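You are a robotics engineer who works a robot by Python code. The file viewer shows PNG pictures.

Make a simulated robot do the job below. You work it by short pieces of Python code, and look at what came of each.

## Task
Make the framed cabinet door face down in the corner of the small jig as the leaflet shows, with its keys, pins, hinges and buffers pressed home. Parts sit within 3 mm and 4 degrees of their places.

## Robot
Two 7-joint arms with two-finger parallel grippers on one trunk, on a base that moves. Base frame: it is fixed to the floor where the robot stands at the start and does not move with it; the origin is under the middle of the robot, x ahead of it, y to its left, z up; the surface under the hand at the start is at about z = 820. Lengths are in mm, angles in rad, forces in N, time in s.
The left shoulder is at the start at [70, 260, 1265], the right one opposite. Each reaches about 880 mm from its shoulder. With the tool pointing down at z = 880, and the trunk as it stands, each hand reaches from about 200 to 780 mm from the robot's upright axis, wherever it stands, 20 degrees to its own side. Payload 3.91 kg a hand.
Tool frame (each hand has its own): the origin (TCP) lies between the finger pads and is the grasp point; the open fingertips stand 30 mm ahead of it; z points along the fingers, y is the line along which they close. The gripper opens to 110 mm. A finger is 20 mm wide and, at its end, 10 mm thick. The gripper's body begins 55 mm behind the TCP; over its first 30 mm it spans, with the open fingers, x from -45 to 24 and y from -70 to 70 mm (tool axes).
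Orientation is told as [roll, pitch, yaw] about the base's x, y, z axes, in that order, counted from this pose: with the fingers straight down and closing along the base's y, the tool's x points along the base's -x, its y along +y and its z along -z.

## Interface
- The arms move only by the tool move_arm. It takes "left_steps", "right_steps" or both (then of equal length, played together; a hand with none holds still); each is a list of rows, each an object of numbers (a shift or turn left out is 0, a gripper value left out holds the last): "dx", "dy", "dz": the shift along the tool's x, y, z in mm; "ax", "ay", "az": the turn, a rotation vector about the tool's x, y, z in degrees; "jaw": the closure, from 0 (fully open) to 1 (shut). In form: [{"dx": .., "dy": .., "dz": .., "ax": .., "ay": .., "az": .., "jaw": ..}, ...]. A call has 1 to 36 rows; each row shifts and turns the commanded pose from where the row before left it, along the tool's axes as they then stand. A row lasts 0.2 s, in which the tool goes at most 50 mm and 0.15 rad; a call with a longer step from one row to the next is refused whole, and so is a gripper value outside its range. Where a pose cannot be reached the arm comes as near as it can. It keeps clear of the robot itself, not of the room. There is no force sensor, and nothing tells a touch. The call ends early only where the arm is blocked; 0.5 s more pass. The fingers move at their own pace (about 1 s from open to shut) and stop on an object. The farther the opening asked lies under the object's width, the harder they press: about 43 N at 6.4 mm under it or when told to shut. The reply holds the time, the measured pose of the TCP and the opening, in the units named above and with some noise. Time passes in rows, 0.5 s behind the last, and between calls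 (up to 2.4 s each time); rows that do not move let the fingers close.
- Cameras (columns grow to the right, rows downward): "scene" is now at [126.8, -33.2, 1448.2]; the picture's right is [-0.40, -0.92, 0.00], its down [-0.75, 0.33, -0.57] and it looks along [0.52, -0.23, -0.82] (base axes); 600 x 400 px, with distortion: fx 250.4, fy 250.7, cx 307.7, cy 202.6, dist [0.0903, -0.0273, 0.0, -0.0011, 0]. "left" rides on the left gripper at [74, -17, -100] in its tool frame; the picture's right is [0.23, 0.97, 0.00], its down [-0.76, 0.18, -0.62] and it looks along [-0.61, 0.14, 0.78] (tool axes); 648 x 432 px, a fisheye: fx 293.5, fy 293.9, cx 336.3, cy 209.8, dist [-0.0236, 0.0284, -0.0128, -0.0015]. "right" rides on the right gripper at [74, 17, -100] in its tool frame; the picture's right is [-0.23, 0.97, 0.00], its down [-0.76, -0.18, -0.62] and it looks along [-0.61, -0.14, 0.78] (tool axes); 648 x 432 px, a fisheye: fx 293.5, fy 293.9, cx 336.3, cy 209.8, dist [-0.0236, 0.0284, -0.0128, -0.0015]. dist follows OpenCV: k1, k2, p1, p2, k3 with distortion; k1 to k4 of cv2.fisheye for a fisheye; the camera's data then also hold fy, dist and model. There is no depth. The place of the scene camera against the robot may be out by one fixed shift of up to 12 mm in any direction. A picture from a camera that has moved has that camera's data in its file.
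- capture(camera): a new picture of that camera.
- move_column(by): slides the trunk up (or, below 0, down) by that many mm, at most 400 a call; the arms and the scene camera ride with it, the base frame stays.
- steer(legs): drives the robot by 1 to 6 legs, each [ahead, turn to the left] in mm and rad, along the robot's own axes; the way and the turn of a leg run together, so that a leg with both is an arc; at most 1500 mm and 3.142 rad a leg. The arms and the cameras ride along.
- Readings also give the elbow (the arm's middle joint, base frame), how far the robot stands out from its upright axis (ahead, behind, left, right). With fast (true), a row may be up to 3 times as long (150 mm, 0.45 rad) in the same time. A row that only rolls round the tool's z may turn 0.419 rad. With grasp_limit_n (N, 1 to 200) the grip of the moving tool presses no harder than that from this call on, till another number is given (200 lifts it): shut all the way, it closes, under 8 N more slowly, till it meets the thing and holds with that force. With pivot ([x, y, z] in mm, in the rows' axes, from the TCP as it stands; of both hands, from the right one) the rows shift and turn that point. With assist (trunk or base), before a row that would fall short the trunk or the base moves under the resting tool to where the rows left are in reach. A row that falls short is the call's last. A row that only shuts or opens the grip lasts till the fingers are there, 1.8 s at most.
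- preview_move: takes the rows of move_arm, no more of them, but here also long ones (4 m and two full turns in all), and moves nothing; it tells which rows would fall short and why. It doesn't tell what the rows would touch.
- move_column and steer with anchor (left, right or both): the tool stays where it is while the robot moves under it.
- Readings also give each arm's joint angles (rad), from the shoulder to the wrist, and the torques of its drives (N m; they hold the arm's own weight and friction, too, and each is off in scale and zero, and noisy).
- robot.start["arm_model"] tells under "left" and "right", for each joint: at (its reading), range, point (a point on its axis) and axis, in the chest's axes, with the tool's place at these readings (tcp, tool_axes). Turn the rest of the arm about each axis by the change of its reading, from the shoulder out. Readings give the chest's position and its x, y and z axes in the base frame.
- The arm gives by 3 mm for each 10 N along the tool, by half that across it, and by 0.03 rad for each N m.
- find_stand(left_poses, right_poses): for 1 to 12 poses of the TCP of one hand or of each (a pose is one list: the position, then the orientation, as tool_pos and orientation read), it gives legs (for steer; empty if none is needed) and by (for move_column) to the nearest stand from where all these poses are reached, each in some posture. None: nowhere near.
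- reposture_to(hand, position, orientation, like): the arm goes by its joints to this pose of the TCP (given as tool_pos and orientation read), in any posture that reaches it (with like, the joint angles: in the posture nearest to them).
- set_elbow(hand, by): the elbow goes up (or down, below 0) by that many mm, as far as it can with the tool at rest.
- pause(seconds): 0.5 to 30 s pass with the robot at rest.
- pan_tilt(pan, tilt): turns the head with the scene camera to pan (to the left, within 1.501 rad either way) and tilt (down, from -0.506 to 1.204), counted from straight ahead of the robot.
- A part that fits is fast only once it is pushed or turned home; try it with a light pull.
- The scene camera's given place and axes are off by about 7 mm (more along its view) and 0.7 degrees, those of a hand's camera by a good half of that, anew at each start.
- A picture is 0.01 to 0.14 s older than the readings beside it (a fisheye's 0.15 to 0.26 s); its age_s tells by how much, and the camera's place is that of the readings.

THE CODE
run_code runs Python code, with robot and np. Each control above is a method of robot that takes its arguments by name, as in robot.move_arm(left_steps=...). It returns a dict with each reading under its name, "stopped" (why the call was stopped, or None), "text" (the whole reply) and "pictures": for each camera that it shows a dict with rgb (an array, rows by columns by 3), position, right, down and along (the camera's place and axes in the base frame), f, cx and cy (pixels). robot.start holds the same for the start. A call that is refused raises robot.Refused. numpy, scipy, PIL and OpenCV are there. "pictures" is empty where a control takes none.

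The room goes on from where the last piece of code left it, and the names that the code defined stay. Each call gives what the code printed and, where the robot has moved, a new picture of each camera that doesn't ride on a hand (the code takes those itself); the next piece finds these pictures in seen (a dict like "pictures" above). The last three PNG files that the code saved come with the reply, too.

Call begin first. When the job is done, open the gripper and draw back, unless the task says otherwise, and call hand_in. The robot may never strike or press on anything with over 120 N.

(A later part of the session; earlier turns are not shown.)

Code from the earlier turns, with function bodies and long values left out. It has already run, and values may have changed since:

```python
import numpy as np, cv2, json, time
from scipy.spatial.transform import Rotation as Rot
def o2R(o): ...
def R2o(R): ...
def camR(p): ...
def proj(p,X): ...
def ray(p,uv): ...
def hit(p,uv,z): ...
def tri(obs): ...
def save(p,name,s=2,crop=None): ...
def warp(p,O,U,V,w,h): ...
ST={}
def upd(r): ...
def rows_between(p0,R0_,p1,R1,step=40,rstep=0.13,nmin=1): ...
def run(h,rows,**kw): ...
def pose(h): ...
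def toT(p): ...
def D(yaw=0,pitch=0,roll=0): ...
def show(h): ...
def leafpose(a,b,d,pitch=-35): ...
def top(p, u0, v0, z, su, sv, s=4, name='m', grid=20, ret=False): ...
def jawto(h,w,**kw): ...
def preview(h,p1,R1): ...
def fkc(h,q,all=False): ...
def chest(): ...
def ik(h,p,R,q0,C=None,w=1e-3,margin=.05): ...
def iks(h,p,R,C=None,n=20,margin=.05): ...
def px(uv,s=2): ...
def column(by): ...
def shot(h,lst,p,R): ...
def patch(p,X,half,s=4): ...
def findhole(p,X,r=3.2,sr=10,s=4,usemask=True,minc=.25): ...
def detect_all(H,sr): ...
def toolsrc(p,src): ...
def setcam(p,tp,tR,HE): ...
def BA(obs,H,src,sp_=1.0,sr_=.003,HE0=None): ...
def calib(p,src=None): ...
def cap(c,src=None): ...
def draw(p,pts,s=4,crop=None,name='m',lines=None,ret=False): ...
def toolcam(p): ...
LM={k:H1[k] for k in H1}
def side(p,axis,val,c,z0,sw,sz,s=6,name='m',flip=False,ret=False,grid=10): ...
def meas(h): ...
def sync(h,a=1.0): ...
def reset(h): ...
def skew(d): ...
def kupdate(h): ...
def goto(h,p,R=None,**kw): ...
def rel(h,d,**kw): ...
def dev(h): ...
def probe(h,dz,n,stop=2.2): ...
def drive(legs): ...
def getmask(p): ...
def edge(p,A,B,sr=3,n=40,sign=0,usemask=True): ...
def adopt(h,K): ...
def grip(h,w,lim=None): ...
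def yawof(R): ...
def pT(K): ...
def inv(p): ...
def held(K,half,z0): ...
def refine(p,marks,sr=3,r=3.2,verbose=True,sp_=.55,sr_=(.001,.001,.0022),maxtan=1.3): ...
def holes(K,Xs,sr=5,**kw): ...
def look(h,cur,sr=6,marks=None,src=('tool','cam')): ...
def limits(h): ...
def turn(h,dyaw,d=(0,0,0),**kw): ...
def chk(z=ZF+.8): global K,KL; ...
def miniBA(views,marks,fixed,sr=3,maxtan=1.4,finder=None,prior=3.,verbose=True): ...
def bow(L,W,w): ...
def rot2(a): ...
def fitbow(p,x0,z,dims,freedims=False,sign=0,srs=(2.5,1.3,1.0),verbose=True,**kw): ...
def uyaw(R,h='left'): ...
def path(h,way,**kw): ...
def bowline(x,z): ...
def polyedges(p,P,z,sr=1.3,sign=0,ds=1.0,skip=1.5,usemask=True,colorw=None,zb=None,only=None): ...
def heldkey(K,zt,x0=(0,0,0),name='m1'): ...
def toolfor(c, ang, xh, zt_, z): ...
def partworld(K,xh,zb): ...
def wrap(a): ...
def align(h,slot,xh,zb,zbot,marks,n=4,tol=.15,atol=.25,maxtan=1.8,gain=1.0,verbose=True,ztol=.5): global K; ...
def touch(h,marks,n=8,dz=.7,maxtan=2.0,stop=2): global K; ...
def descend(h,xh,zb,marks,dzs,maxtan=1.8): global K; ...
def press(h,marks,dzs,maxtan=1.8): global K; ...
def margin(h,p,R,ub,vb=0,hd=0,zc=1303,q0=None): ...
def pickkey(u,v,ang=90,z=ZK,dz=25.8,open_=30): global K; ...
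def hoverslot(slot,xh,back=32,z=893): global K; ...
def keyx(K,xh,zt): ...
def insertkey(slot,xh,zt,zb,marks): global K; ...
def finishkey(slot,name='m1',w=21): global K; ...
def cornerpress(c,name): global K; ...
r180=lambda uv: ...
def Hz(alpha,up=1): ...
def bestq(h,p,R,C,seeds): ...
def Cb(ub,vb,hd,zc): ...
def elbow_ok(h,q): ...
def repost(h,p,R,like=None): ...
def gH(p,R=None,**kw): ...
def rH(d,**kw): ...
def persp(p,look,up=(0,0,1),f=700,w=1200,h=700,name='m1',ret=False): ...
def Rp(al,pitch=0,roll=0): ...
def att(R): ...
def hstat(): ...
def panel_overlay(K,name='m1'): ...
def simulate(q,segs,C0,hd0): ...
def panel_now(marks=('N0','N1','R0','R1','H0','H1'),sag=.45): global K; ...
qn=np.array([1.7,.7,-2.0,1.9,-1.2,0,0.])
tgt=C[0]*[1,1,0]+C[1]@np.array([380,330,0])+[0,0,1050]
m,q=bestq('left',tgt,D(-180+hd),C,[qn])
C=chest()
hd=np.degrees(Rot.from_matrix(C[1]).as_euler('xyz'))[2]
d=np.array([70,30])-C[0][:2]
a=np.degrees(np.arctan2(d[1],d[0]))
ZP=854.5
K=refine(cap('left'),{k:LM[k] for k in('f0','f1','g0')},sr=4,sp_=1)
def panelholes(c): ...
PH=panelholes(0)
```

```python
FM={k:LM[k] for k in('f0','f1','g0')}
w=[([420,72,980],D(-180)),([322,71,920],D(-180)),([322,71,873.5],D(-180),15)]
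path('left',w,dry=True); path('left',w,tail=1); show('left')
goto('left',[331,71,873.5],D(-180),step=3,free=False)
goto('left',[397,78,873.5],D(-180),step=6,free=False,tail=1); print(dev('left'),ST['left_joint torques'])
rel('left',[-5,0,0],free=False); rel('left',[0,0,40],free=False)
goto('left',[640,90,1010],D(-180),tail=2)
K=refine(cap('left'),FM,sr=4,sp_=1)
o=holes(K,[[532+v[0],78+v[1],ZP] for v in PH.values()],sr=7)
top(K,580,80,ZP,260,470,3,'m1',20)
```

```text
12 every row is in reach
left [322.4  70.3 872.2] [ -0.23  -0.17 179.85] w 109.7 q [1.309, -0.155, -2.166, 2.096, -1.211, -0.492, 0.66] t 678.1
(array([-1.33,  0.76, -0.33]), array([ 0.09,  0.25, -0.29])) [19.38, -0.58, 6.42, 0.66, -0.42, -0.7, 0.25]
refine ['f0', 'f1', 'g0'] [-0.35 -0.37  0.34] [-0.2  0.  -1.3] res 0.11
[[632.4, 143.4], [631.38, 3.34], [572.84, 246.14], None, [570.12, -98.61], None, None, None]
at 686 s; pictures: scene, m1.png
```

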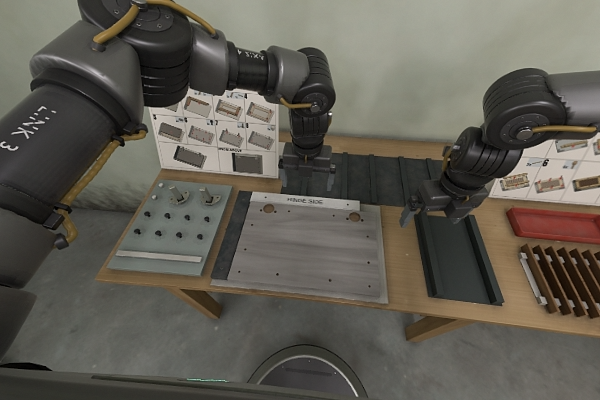

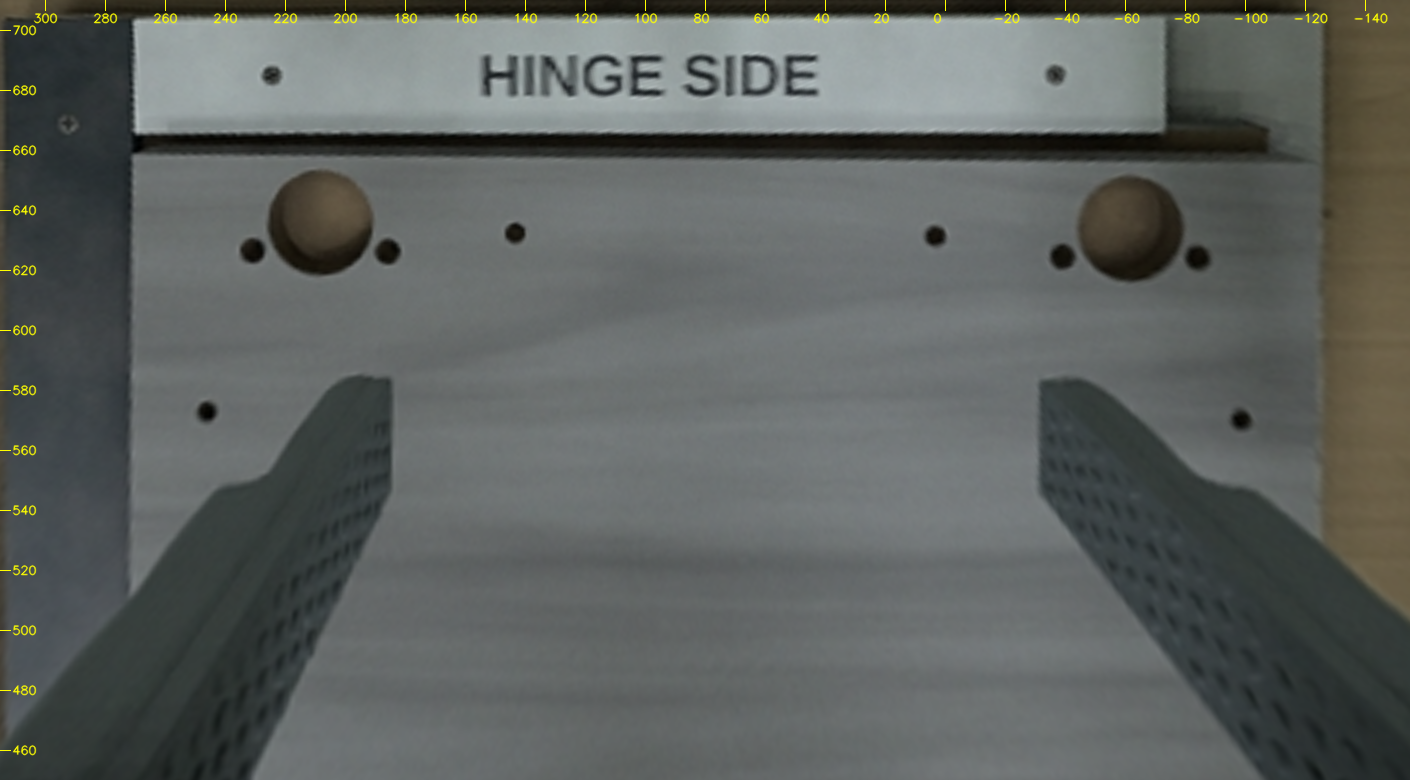

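```python
import inspect
print(PH); print(FM); print(LM)
show('left'); show('right')
K=cap('left'); save(K,'a',2); S=cap('scene'); save(S,'b',2)
```

```text
{'h0': [100.2, 70], 'h1': [100.2, -70], 'l0': [40, 172.2], 'l1': [-40, 172.2], 'r0': [40, -172.2], 'r1': [-40, -172.2], 'n0': [-100.2, 70], 'n1': [-100.2, -70]}
{'f0': array([683.95067535, 228.35507953, 846.46627686]), 'f1': array([684.2135305 , -41.08077858, 846.35407203]), 'g0': array([667.15, 298.4 , 846.3 ])}
{'f0': array([683.95067535, 228.35507953, 846.46627686]), 'f1': array([684.2135305 , -41.08077858, 846.35407203]), 'p0': array([ 720.14489869, -305.95841155,  865.27603663]), 'p1': array([ 720.08875124, -386.02771698,  865.1305509 ]), 'p3': array([ 617.92433046, -245.51604878,  865.63306284]), 'p4': array([ 617.77793987, -446.19804244,  865.64607077]), 'p5': array([ 478.51048474, -245.38811139,  865.94333886]), 'g0': array([667.15, 298.4 , 846.3 ]), 'g1': array([437.6, 298.4, 846.3]), 'L0': array([578.10680444, 250.76813527, 840.2       ]), 'L1': array([498.37851134, 250.75863328, 840.2       ]), 'H0': array([638.5166694 , 148.88255786, 840.2       ]), 'H1': array([638.57157881,   9.15872671, 840.2       ]), 'R0': array([578.88668814, -93.77249838, 840.2       ]), 'R1': array([498.88379317, -94.0079863 , 840.2       ]), 'N0': array([438.74630817, 148.4944468 , 840.2       ]), 'N1': array([438.57247934,   8.53138119, 840.2       ])}
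left [ 639.    87.8 1009.4] [ -0.29  -0.11 179.79] w 109.7 q [1.686, 0.014, -2.037, 1.314, -1.152, 0.227, -0.26] t 686.1
right [ 544.3 -206.2 1031.1] [  -0.06   -0.11 -167.94] w 109.9 q [1.74, 0.606, -1.974, 1.998, -1.234, 0.005, -0.408] t 686.1
at 686 s; pictures: a.png, b.png
```

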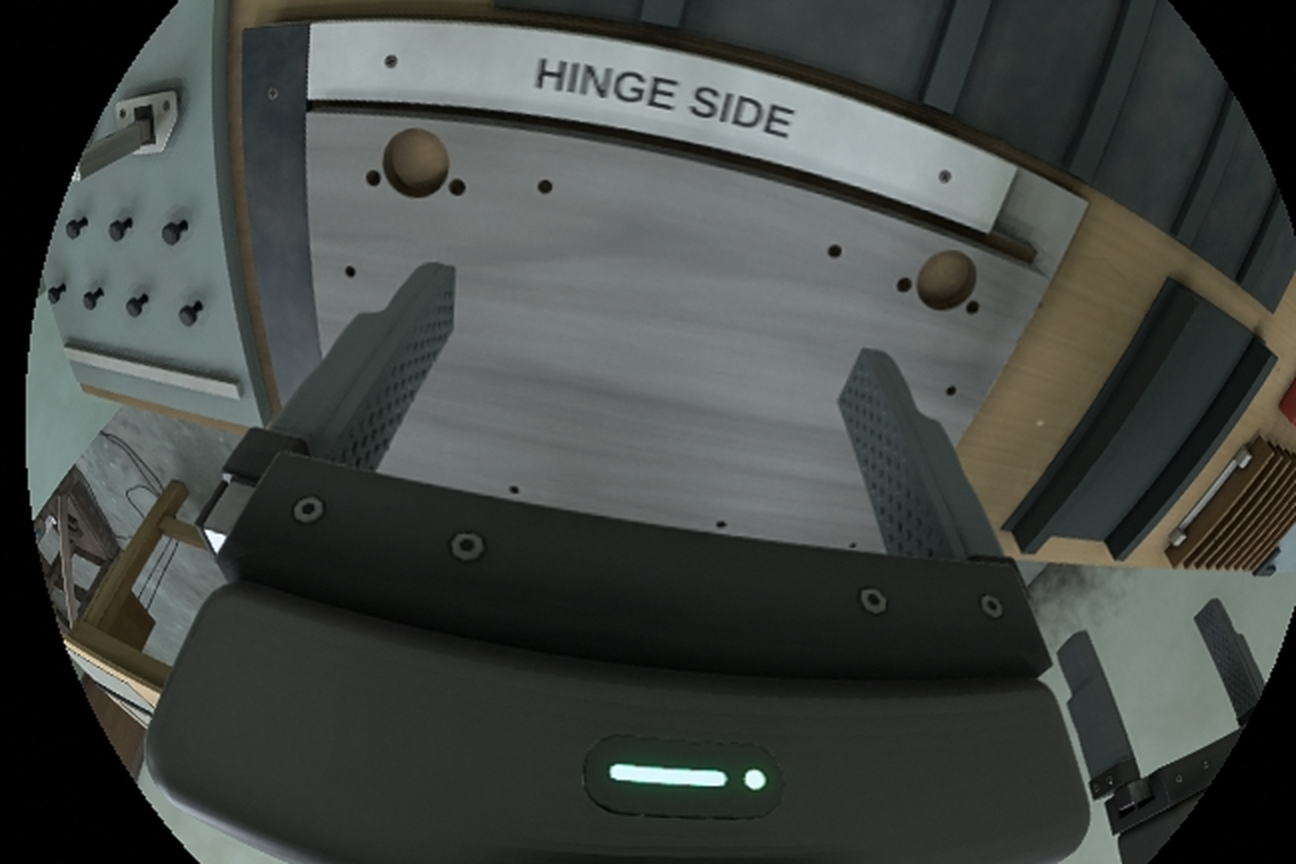

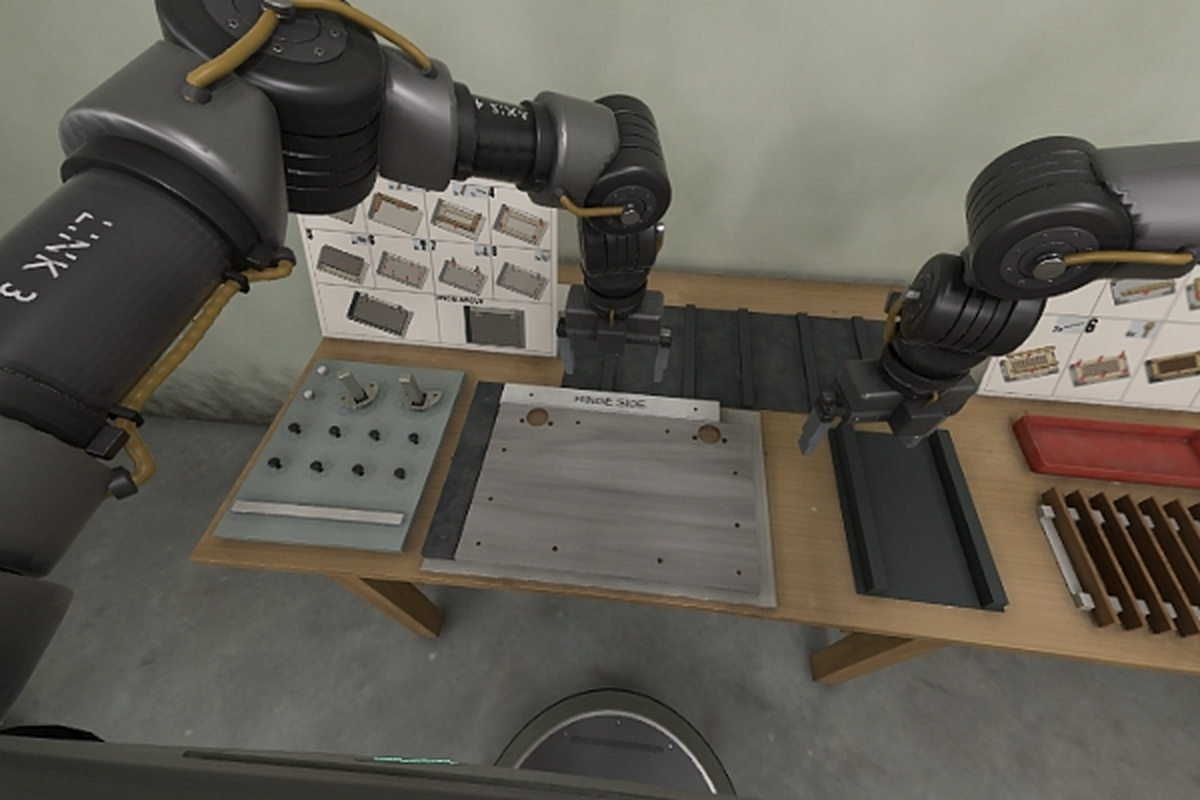

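```python
for h,p,R in [('left',(390,80,873.5),D(-180)),('left',(390,80,940),D(-180)),('right',(538,-140,873.5),D(-90)),('right',(538,-140,873.5),D(-270)),('right',(538,-140,873.5),D(-180))]:
    print(h,p,margin(h,np.array(p,float),R,71,34,0.4,1332))
```

```text
left (390, 80, 873.5) 0.3
left (390, 80, 940) 0.3
right (538, -140, 873.5) 0.4
right (538, -140, 873.5) 0.4
right (538, -140, 873.5) 0.4
at 686 s; pictures: none, as the robot has not moved
```

```python
reset('left')
path('left',[((500,80,960),D(-180)),((386,78,925),D(-180))],tail=2)
K=cap('left'); pT(K); 
goto('left',(386,78,892),D(-180),step=15,tail=2)
K=cap('left'); pT(K); save(K,'a',2)
top(K,420,78,854.6,100,260,4,'b')
print(limits('left'))
```

```text
T [386.44  76.78 923.44] [  0.3    0.24 179.96]
T [387.09  79.   891.77] [  -0.03    0.08 -179.75]
[1.57406 0.36843 0.47163 0.49227 0.29508 1.62513 2.55197]
at 689 s; pictures: scene, a.png, b.png
```

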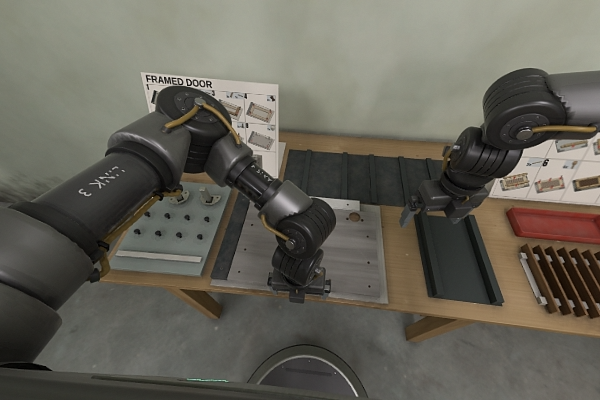

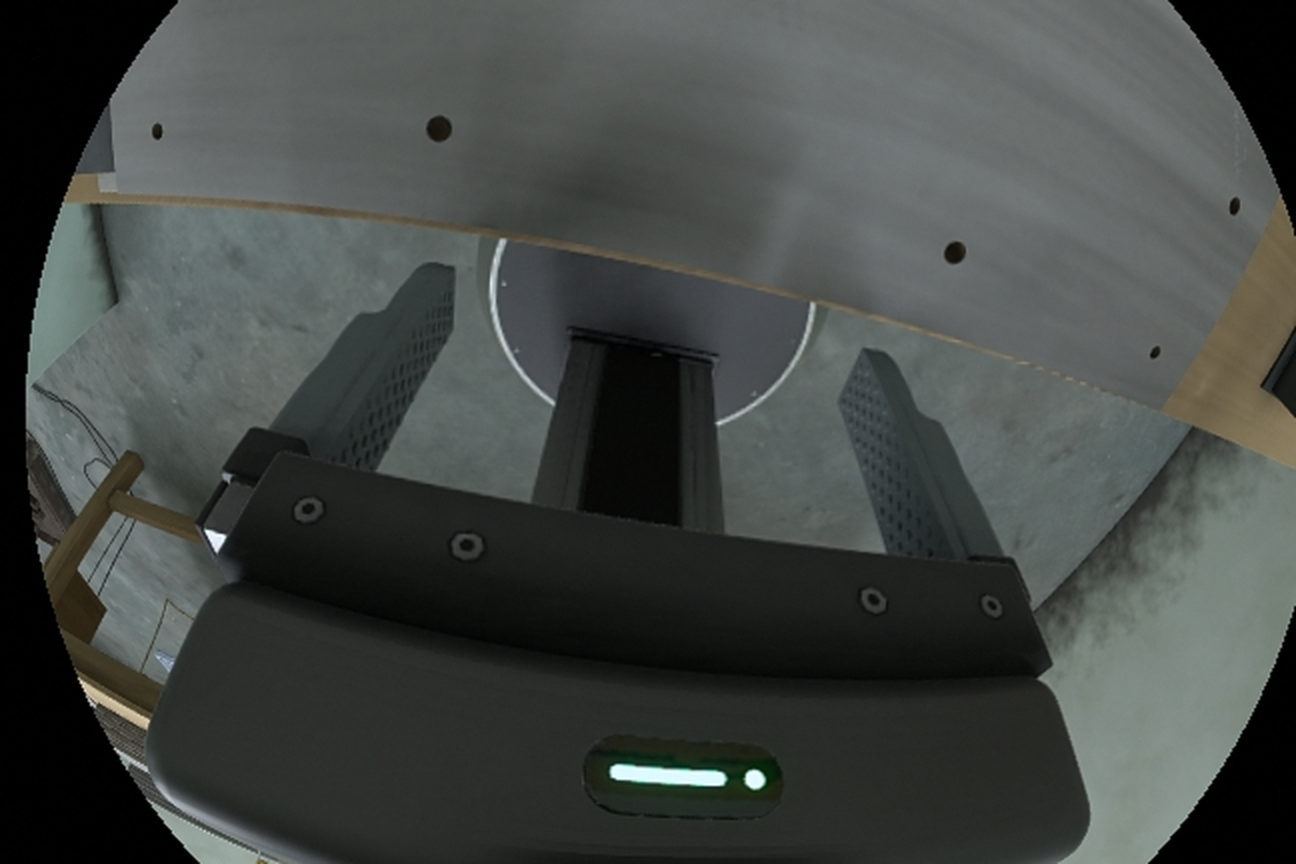

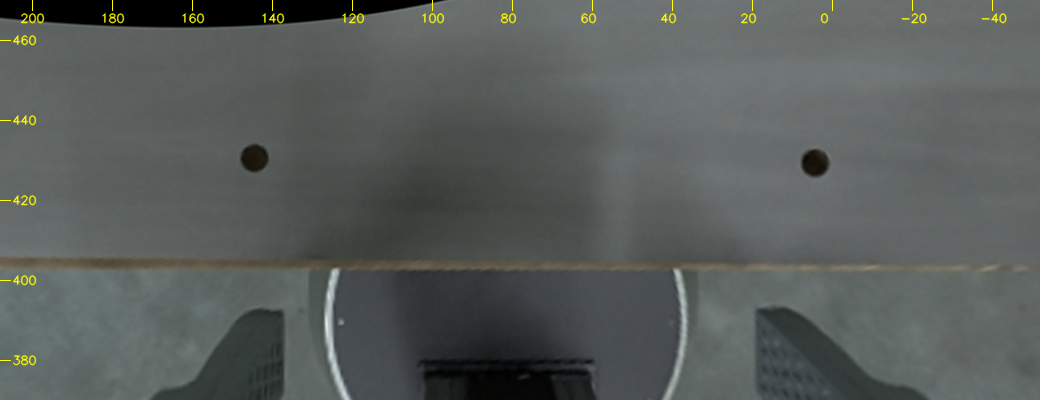

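```python
goto('left',(386,78,873.8),D(-180),step=10,tail=1)
reset('right')
path('right',[((545,-190,980),D(-220)),((540,-150,925),D(-270))],tail=2)
goto('right',(540,-150,892),D(-270),step=15,tail=2)
K=cap('right'); pT(K); save(K,'a',2)
top(K,540,-110,854.6,280,120,4,'b')
print(limits('right'))
```

```text
T [ 541.29 -150.08  892.95] [ 0.04 -0.   90.08]
[1.57906 0.83943 0.63663 0.76927 0.29808 1.77113 1.70897]
at 695 s; pictures: scene, a.png, b.png
```

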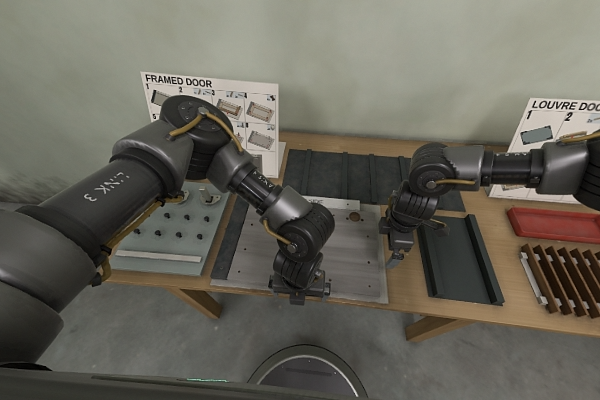

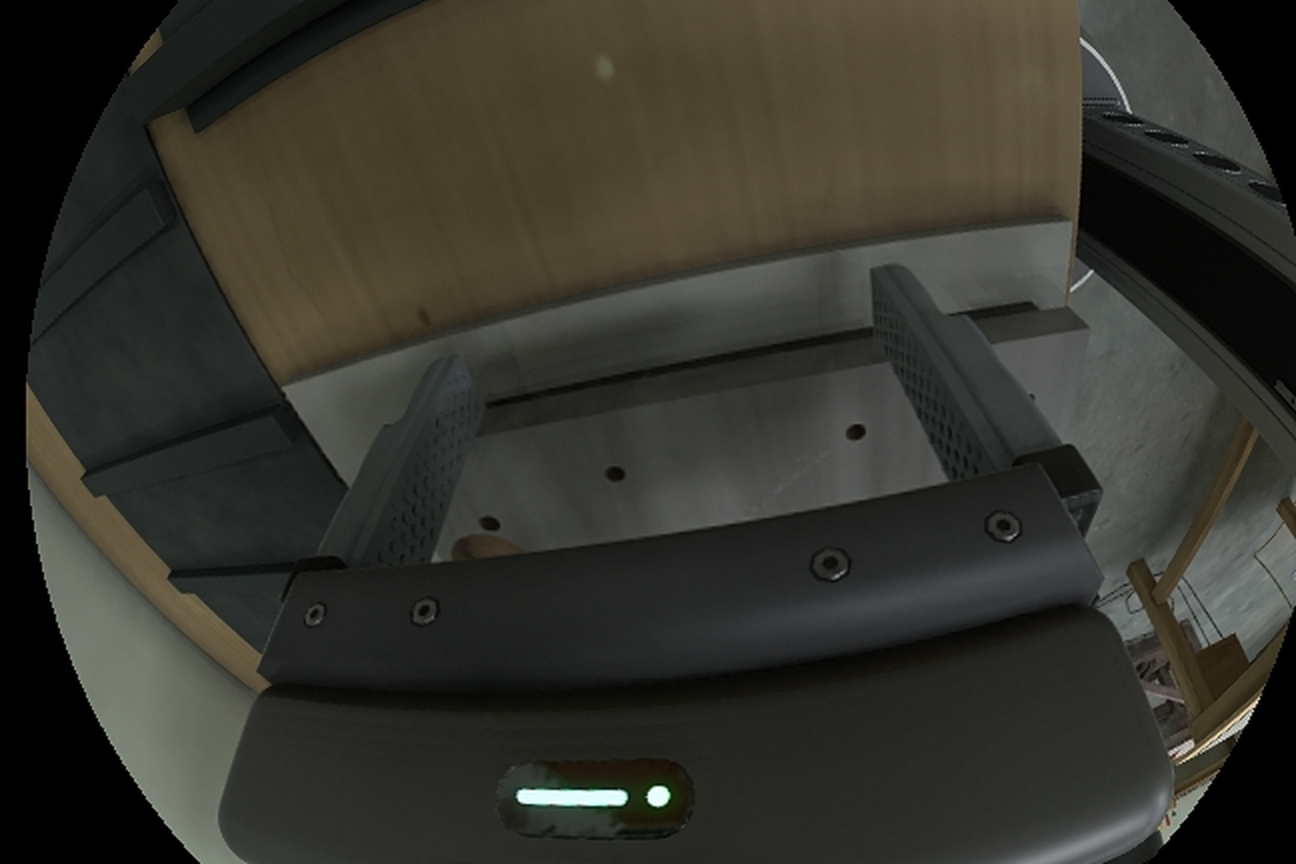

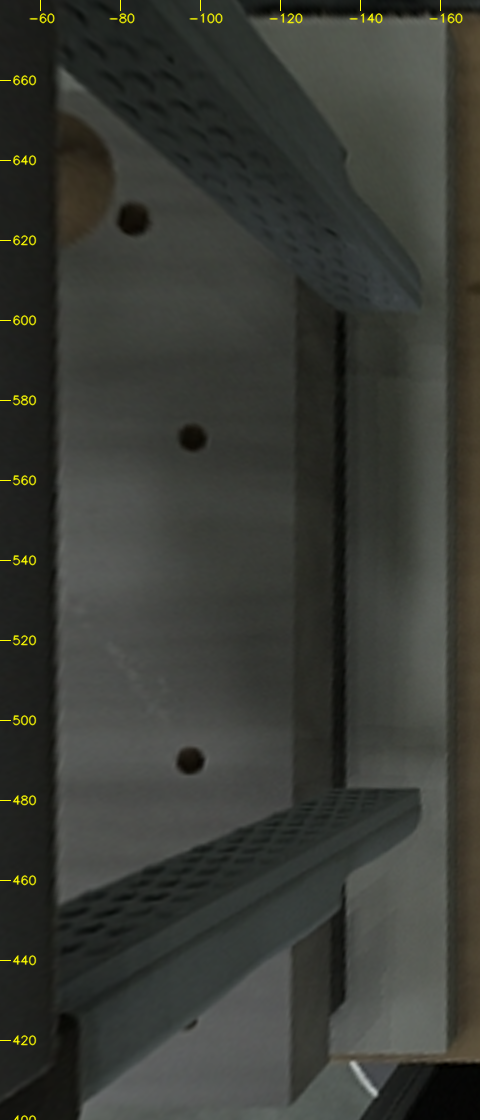

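```python
goto('right',(540,-146,873.2),D(-270),step=10,tail=2)
ZP=854.6
rr=np.array([[570.5,-98,ZP],[490,-97.5,ZP]]); nn_=np.array([[431,144.3,ZP],[429.6,4.3,ZP]])
def watch():
    global rr,nn_
    Kr=cap('right',('tool','cam')); Kl=cap('left',('tool','cam'))
    a=[findhole(Kr,X,sr=6,usemask=False,minc=.1) for X in rr]; b=[findhole(Kl,X,sr=6,usemask=False,minc=.1) for X in nn_]
    rr=np.array([X if f is None else f[1] for f,X in zip(a,rr)]); nn_=np.array([X if f is None else f[1] for f,X in zip(b,nn_)])
    print('L',Kl['T'][0].round(1),dev('left')[0],'R',Kr['T'][0].round(1),dev('right')[0],'r',rr[:,:2].round(2).tolist(),'n',nn_[:,:2].round(2).tolist())
    return Kl,Kr
watch()
for u in (394,397,400,402):
    goto('left',(u,78,873.8),D(-180),step=3,tail=2,free=False,quiet=True); Kl,Kr=watch()
save(Kl,'a',2); save(Kr,'b',2)
```

```text
L [386.9  77.5 875. ] [ 1.02 -0.15  0.77] R [ 540.3 -145.3  874. ] [0.3  0.58 0.34] r [[570.17, -97.91], [489.31, -97.37]] n [[431.15, 143.42], [430.06, 2.88]]
L [394.9  78.  874.4] [ 0.87 -0.04  0.57] R [ 540.4 -145.5  874.3] [0.37 0.45 0.61] r [[570.32, -98.28], [489.45, -97.62]] n [[431.95, 143.36], [431.1, 3.07]]
L [396.   77.8 874.9] [-1.05 -0.16  1.05] R [ 540.  -145.4  874.5] [0.02 0.57 0.81] r [[570.92, -98.46], [490.17, -97.98]] n [[431.77, 143.52], [430.57, 2.7]]
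L [399.2  77.9 874.9] [-0.81 -0.14  1.07] R [ 539.9 -145.5  874.5] [-0.08  0.43  0.81] r [[574.45, -98.1], [493.65, -97.85]] n [[434.35, 143.88], [433.92, 3.03]]
L [401.   78.1 874.9] [-0.98  0.08  1.06] R [ 540.  -145.6  874.5] [-0.04  0.34  0.82] r [[575.99, -98.02], [495.25, -97.7]] n [[436.25, 143.95], [435.76, 3.23]]
at 699 s; pictures: scene, a.png, b.png
```

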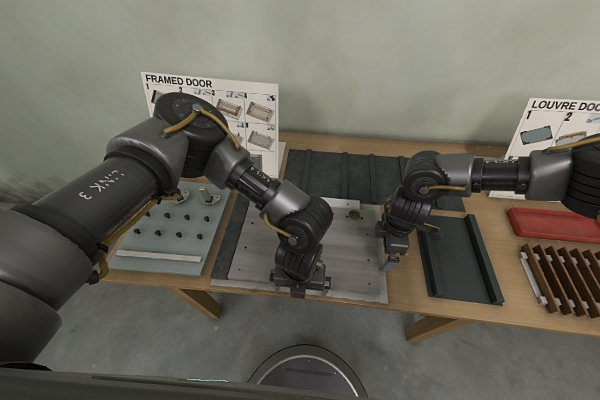

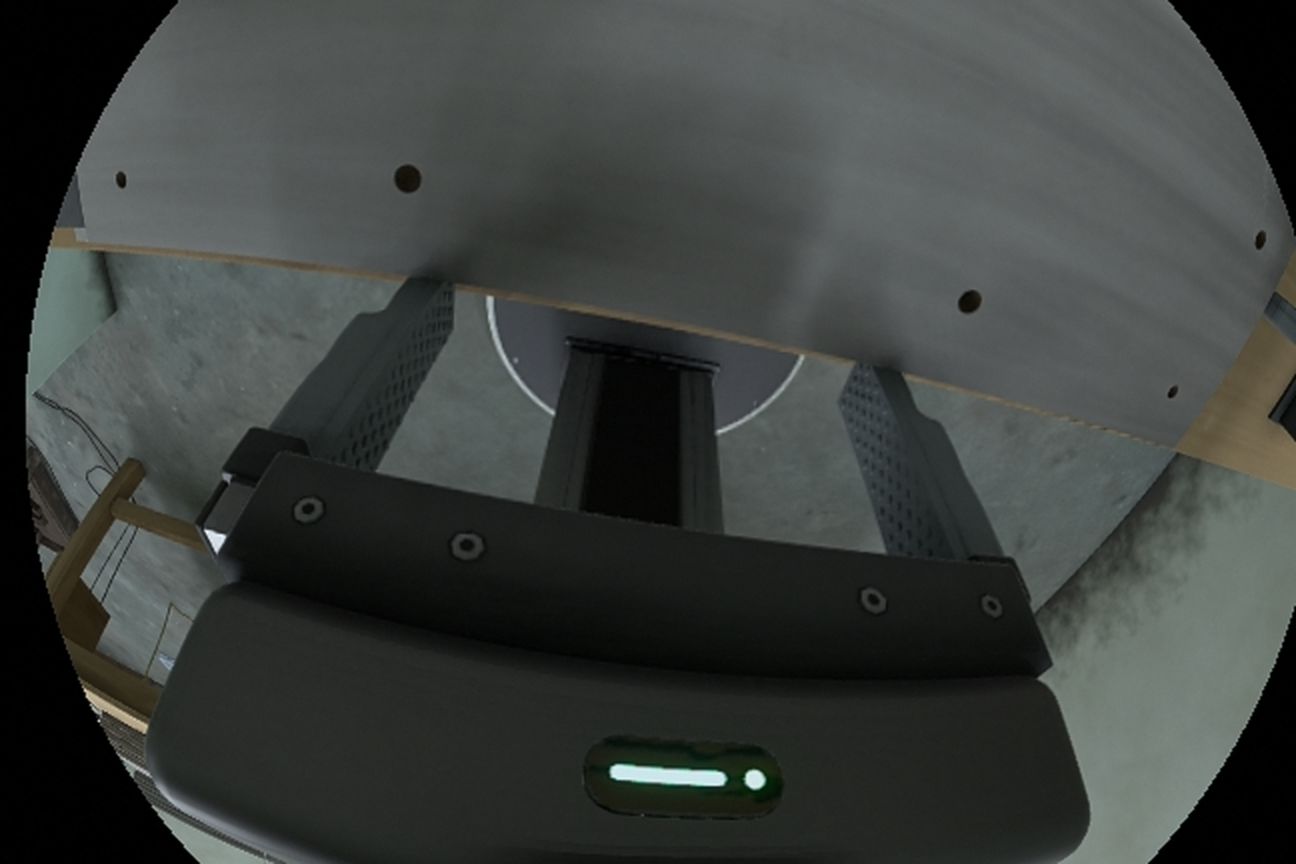

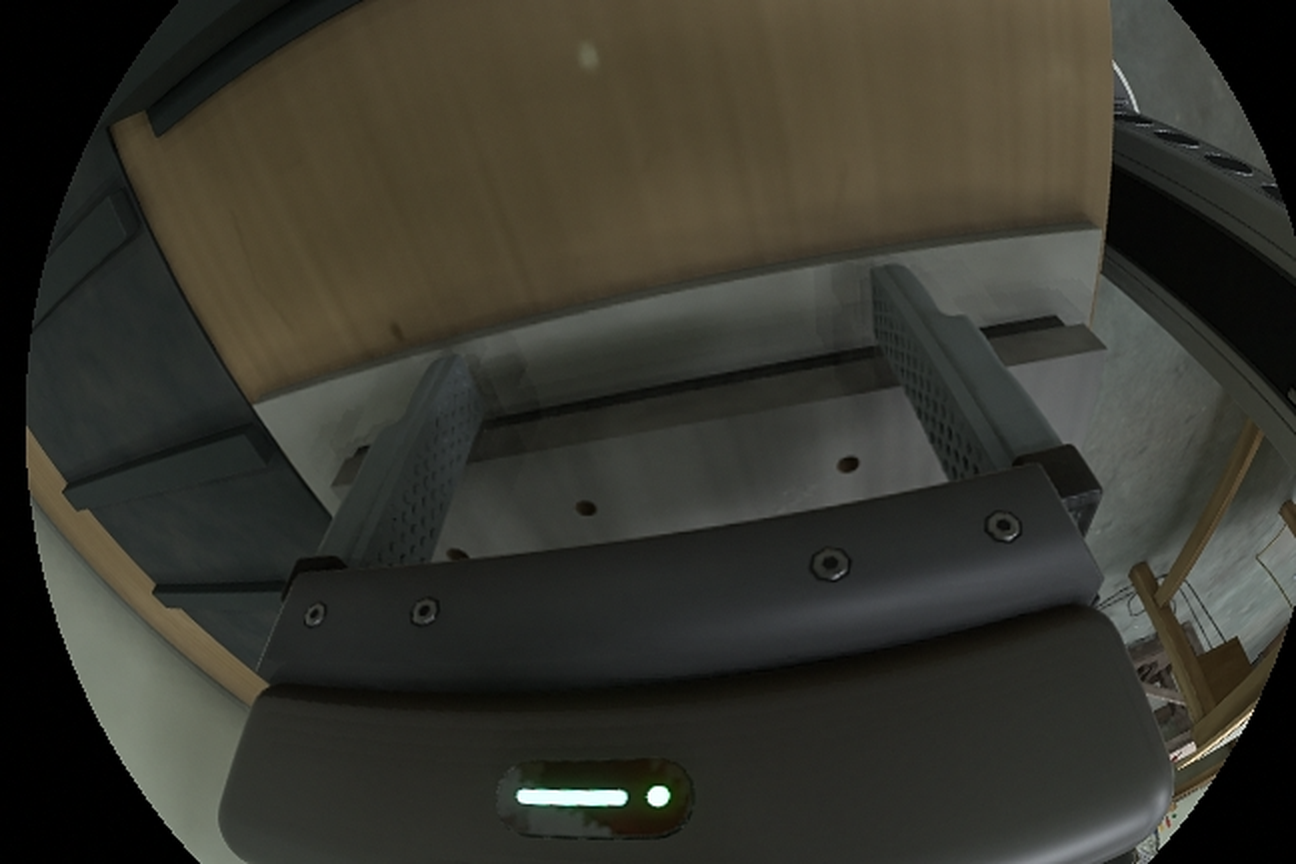

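```python
goto('left',(399.5,78,873.8),D(-180),step=3,tail=1,free=False,quiet=True)
for v in (-136,-133,-130.5,-128.5,-127):
    goto('right',(540,v,873.2),D(-270),step=3,tail=2,free=False,quiet=True); Kl,Kr=watch()
```

```text
L [400.5  77.9 875.1] [ 0.97 -0.12  1.29] R [ 541.5 -134.1  873.5] [1.47 1.88 0.34] r [[576.47, -97.27], [495.73, -97.01]] n [[435.79, 143.73], [435.39, 2.77]]
L [400.5  77.4 875.1] [ 0.99 -0.56  1.34] R [ 540.8 -133.8  873.7] [ 0.81 -0.82  0.48] r [[576.24, -97.35], [495.43, -97.07]] n [[435.82, 143.71], [435.42, 2.79]]
L [400.5  77.6 875.2] [ 0.99 -0.43  1.39] R [ 541.7 -132.2  873.9] [ 1.68 -1.7   0.7 ] r [[577.31, -95.54], [496.43, -95.31]] n [[435.71, 146.08], [435.45, 5.14]]
L [400.5  77.5 875.1] [ 1.04 -0.53  1.33] R [ 541.4 -130.1  873.3] [ 1.44 -1.58  0.06] r [[576.99, -93.9], [496.5, -93.85]] n [[435.7, 147.68], [435.52, 6.72]]
L [401.1  77.4 874.3] [ 1.57 -0.63  0.47] R [ 541.4 -129.9  873.1] [ 1.4  -2.85 -0.06] r [[576.76, -93.86], [496.43, -93.84]] n [[436.49, 147.5], [436.29, 7.48]]
at 704 s; pictures: scene
```

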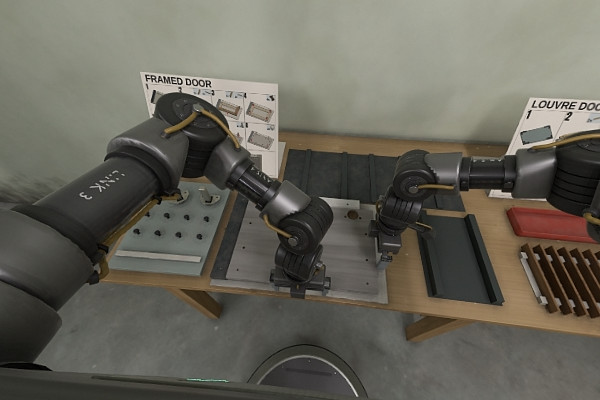

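```python
goto('right',(540,-132.5,873.2),D(-270),step=3,tail=1,free=False,quiet=True); watch()
for u in (402.5,404,405.5):
    goto('left',(u,78,873.8),D(-180),step=3,tail=2,free=False,quiet=True); Kl,Kr=watch()
```

```text
L [400.1  79.  874.8] [0.58 1.01 0.95] R [ 540.8 -130.4  873. ] [ 0.85  2.12 -0.18] r [[576.85, -94.13], [496.33, -94.17]] n [[435.35, 148.77], [435.08, 8.11]]
L [401.2  78.7 874.8] [-1.25  0.73  0.99] R [ 540.  -131.1  873.2] [-0.04  1.42 -0.04] r [[576.87, -93.99], [496.56, -93.98]] n [[436.37, 148.24], [436.15, 7.72]]
L [401.3  78.7 874.9] [-2.68  0.68  1.09] R [ 540.  -131.2  873.3] [-0.04  1.35  0.06] r [[577.48, -93.67], [497.01, -93.71]] n [[436.37, 148.18], [436.16, 7.57]]
L [402.7  77.8 874.7] [-2.81 -0.21  0.89] R [ 539.6 -131.3  873.4] [-0.35  1.23  0.22] r [[578.39, -93.76], [498.08, -93.98]] n [[437.62, 147.16], [437.8, 6.78]]
at 707 s; pictures: scene
```

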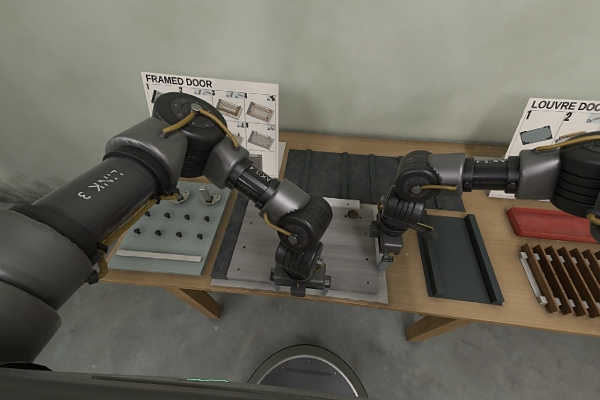

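```python
goto('right',(540,-136,873.2),D(-270),step=3,tail=2,free=False,quiet=True); Kl,Kr=watch()
def px(K,Xs): return np.array([findhole(K,X,sr=5,usemask=False,minc=.1)[0] for X in Xs]).round(2).tolist()
print(px(Kr,rr))
for u in (406.3,407.2):
    goto('left',(u,78,873.8),D(-180),step=3,tail=2,free=False,quiet=True); Kl,Kr=watch(); print(px(Kr,rr),ST['left_joint torques'])
save(Kr,'b',3,(100,100,600,330))
```

```text
L [402.7  77.8 874.7] [-2.82 -0.21  0.9 ] R [ 540.3 -134.7  873.3] [0.27 1.31 0.06] r [[579.16, -93.25], [498.63, -93.43]] n [[437.57, 147.18], [437.76, 6.77]]
[[284.95, 249.08], [418.93, 225.94]]
L [402.7  77.8 874.7] [-3.62 -0.21  0.9 ] R [ 540.7 -134.8  872.9] [ 0.72  1.23 -0.34] r [[579.35, -92.97], [498.69, -93.12]] n [[437.57, 147.18], [437.76, 6.78]]
[[285.48, 249.89], [419.75, 226.79]] [22.62, 1.32, 6.38, -0.34, -1.2, -1.57, 0.04]
L [402.4  78.3 874.3] [-4.77  0.27  0.47] R [ 540.6 -134.8  873.2] [ 0.62  1.16 -0.04] r [[579.21, -93.51], [498.81, -93.57]] n [[437.38, 147.46], [437.66, 7.64]]
[[285.33, 248.98], [419.25, 226.02]] [24.32, 1.75, 6.76, -2.03, -1.39, -2.2, 0.08]
at 709 s; pictures: scene, b.png
```

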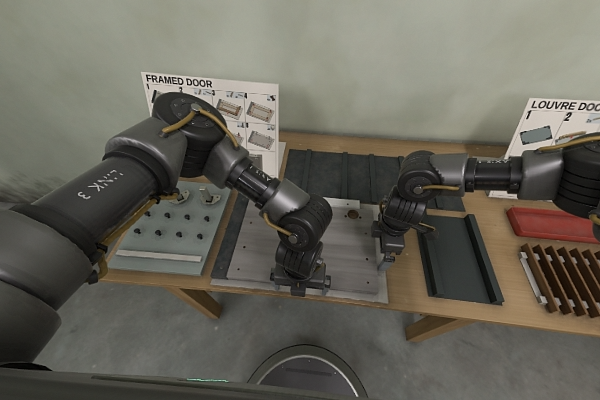

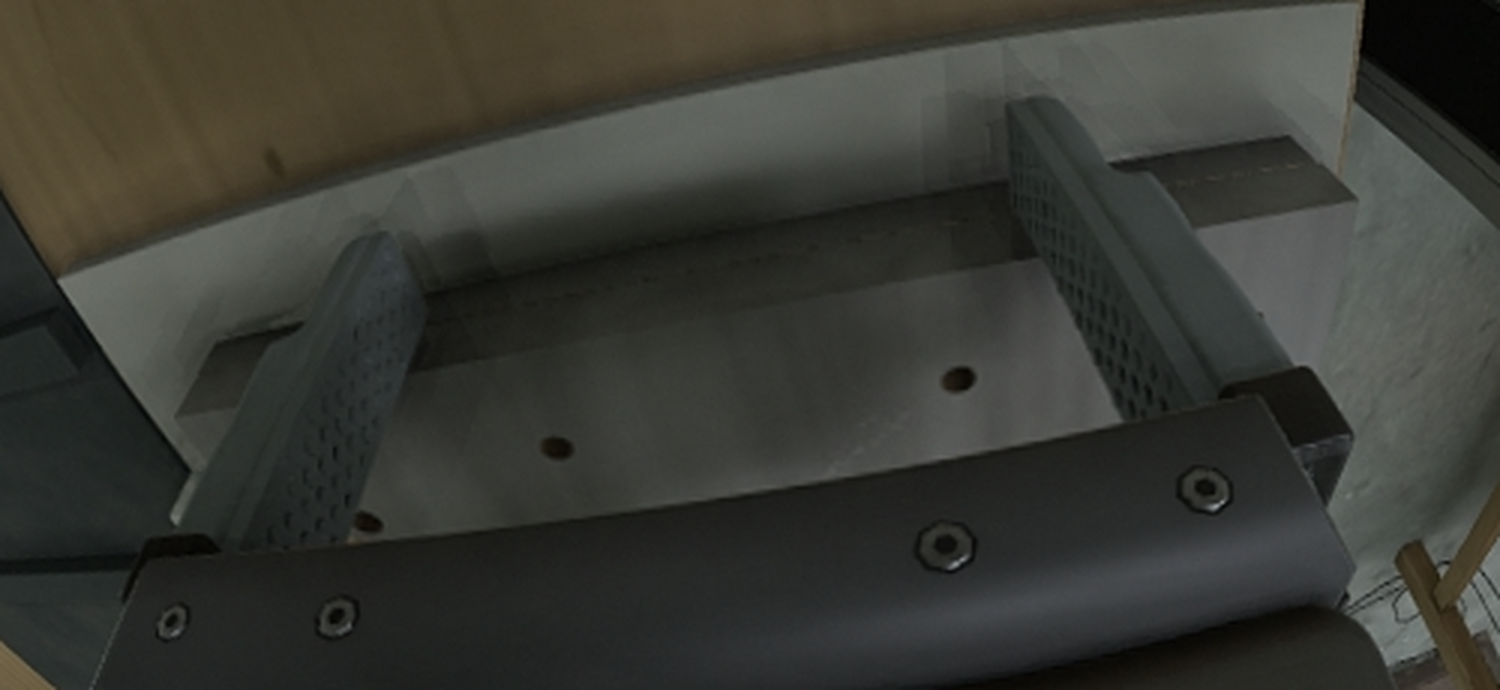

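```python
goto('left',(396,78,873.8),D(-180),step=4,tail=1,free=False,quiet=True)
for v in (-130,-126.8):
    goto('right',(540,v,873.2),D(-270),step=3,tail=2,free=False,quiet=True); Kl,Kr=watch()
goto('right',(540,-140,873.5),D(-270),step=5,free=False,quiet=True)
path('right',[((540,-150,930),D(-270)),((530,-260,1010),D(-200))])
path('left',[((390,78,880),D(-180),6),((390,78,940),D(-180))])
V=[]
for p,y in [((450,80,960),-180),((470,180,960),-180),((600,200,970),-180),((650,150,975),-180),((640,20,975),-180),((560,-30,960),-180),((450,-20,950),-180)]:
    shot('left',V,p,D(y))
C0=np.array([538.6,78.6]); PM={k:np.r_[C0+np.array(o),ZP] for k,o in PH.items()}
M,V2=miniBA(V,{**PM,**FM},list(FM),sr=3)
for k in M: print(k,(M[k][:2]-LM[k.upper()][:2]).round(2))
```

```text
L [395.1  79.2 873.9] [-0.91  1.23  0.06] R [ 540.9 -130.6  873.2] [ 0.9  -0.62 -0.05] r [[578.62, -93.95], [497.93, -94.15]] n [[436.28, 147.55], [436.2, 7.96]]
L [395.6  78.4 873.8] [-0.38  0.35  0.04] R [ 541.6 -130.   872.6] [ 1.61 -3.18 -0.61] r [[579.04, -93.85], [498.57, -93.88]] n [[437.03, 147.8], [437.01, 8.32]]
rms 0.07 37
h0 3 [638.45 148.9  855.16]
h1 3 [638.44   9.03 854.86]
l0 2 [578.13 251.14 855.26]
l1 5 [498.15 251.22 854.84]
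r0 4 [578.05 -93.38 854.98]
r1 5 [498.16 -93.21 855.  ]
n0 3 [437.73 149.11 854.54]
n1 4 [437.82   9.22 854.83]
h0 [-0.07  0.01]
h1 [-0.13 -0.13]
l0 [0.02 0.37]
l1 [-0.23  0.46]
r0 [-0.84  0.4 ]
r1 [-0.72  0.8 ]
n0 [-1.02  0.61]
n1 [-0.75  0.69]
at 729 s; pictures: scene
```

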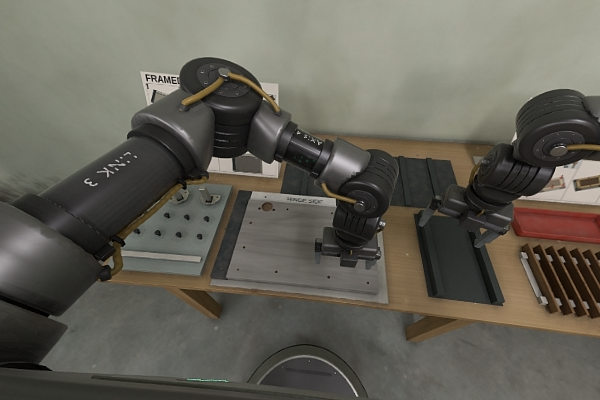

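```python
PM=M.copy()
for k in PM: PM[k][2]=854.9
ZP=854.9
goto('left',(520,150,980),D(-180))
picks=[(523,389),(583,389),(523,566),(583,566),(695,578)]
places=[PM[k][:2] for k in PM]
import itertools
for (ub,vb,hd,zc) in [(71,34,0,1332),(108,0,-11,1335),(110,60,0,1332),(120,100,0,1332),(110,30,0,1332),(130,60,10,1332),(110,60,-10,1332)]:
    out=[margin('left',np.array([a[0],a[1],z],float),D(-180),ub,vb,hd,zc) for a in picks+places for z in (885,)]
    out2=[margin('left',np.array([a[0],a[1],z],float),D(-180),ub,vb,hd,zc) for a in picks+places for z in (960,)]
    print((ub,vb,hd,zc),out,out2)
```

```text
(71, 34, 0, 1332) [0.4, 0.4, 0.4, 0.4, -1, 0.4, 0.1, 0.4, 0.4, -1, 0.0, 0.4, 0.2] [0.4, 0.4, 0.3, 0.4, 0.2, 0.4, 0.2, 0.4, 0.4, -1, 0.05, 0.3, 0.2]
(108, 0, -11, 1335) [0.4, 0.4, 0.4, 0.4, 0.4, 0.4, 0.4, 0.4, 0.3, 0.3, 0.3, 0.2, 0.3] [0.3, 0.3, 0.4, 0.3, 0.3, 0.4, 0.4, 0.3, 0.15, 0.3, 0.3, 0.0, 0.3]
(110, 60, 0, 1332) [0.4, 0.4, 0.4, 0.4, 0.4, 0.4, 0.15, 0.4, 0.4, -1, -1, 0.3, 0.15] [0.3, 0.4, 0.3, 0.3, 0.3, 0.4, 0.15, 0.4, 0.3, -1, -1, 0.2, 0.15]
(120, 100, 0, 1332) [0.4, 0.4, 0.4, 0.4, 0.4, 0.4, 0.0, 0.4, 0.4, -1, -1, 0.3, 0.1] [0.3, 0.4, 0.3, 0.3, 0.4, 0.4, 0.05, 0.4, 0.3, -1, -1, 0.3, 0.05]
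(110, 30, 0, 1332) [0.4, 0.4, 0.4, 0.4, 0.4, 0.4, 0.2, 0.4, 0.4, 0.0, 0.05, 0.3, 0.2] [0.3, 0.4, 0.3, 0.3, 0.3, 0.4, 0.2, 0.4, 0.3, 0.0, 0.05, 0.2, 0.2]
(130, 60, 10, 1332) [0.4, 0.4, 0.4, 0.4, 0.4, 0.3, -1, 0.4, 0.4, -1, -1, 0.3, 0.05] [0.4, 0.4, 0.4, 0.4, 0.3, 0.3, -1, 0.4, 0.4, -1, -1, 0.3, 0.0]
(110, 60, -10, 1332) [0.4, 0.4, 0.4, 0.4, 0.4, 0.4, 0.3, 0.4, 0.3, 0.15, 0.15, 0.3, 0.3] [0.2, 0.3, 0.3, 0.3, 0.3, 0.4, 0.4, 0.4, 0.15, 0.15, 0.15, 0.1, 0.2]
at 730 s; pictures: scene
```

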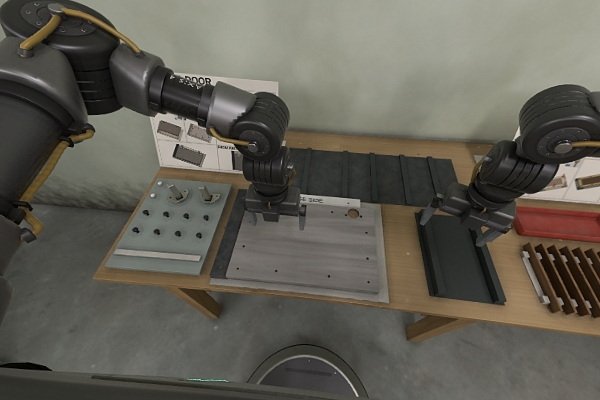

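```python
goto('left',(530,150,1010),D(-180))
c,Rc=chest(); hd=np.arctan2(Rc[1,0],Rc[0,0]); print(c,np.degrees(hd))
p1=c[:2]-70*np.array([np.cos(hd),np.sin(hd)]); d=np.array([108,0])-p1; a=np.arctan2(d[1],d[0])
drive([[-70,0],[0,float(a-hd)],[float(np.linalg.norm(d)),0],[0,float(np.radians(-11)-a)]])
show('left');show('right')
```

```text
[  71.65365992   32.61844601 1323.4       ] 0.4301394519236331
chest [ 107.3    1.2 1322.9] [  0.03   0.02 -10.92] 
left [ 579.4   24.9 1010.9] [ -0.06  -0.06 168.68] w 110.1 q [1.689, 0.269, -1.925, 1.913, -1.229, 0.003, 0.047] t 735.0
right [ 499.5 -373.8 1009.1] [ -0.23   0.17 148.45] w 109.9 q [1.705, 0.75, -1.969, 2.037, -1.251, -0.049, 0.049] t 735.0
at 735 s; pictures: scene
```

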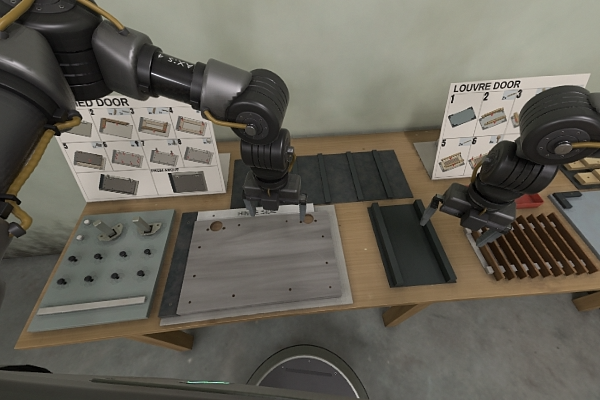

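```python
column(10)
reset('left')
goto('left',(540,300,975),D(-180))
TV2=[]
for p in [(540,330,965),(560,430,965),(550,530,965),(490,480,930),(480,400,930)]:
    shot('left',TV2,p,D(-180))
print(limits('left'))
save(TV2[1],'a',2); save(TV2[3],'b',2); top(TV2[1],590,470,856,260,280,4,'c')
```

```text
chest [ 106.9    0.1 1330.8]
OFF [-1.1 -3.2 -3.2] 0.1
[1.58106 1.18463 0.55163 0.32127 0.40508 1.62713 2.34197]
at 744 s; pictures: scene, a.png, b.png, c.png
```

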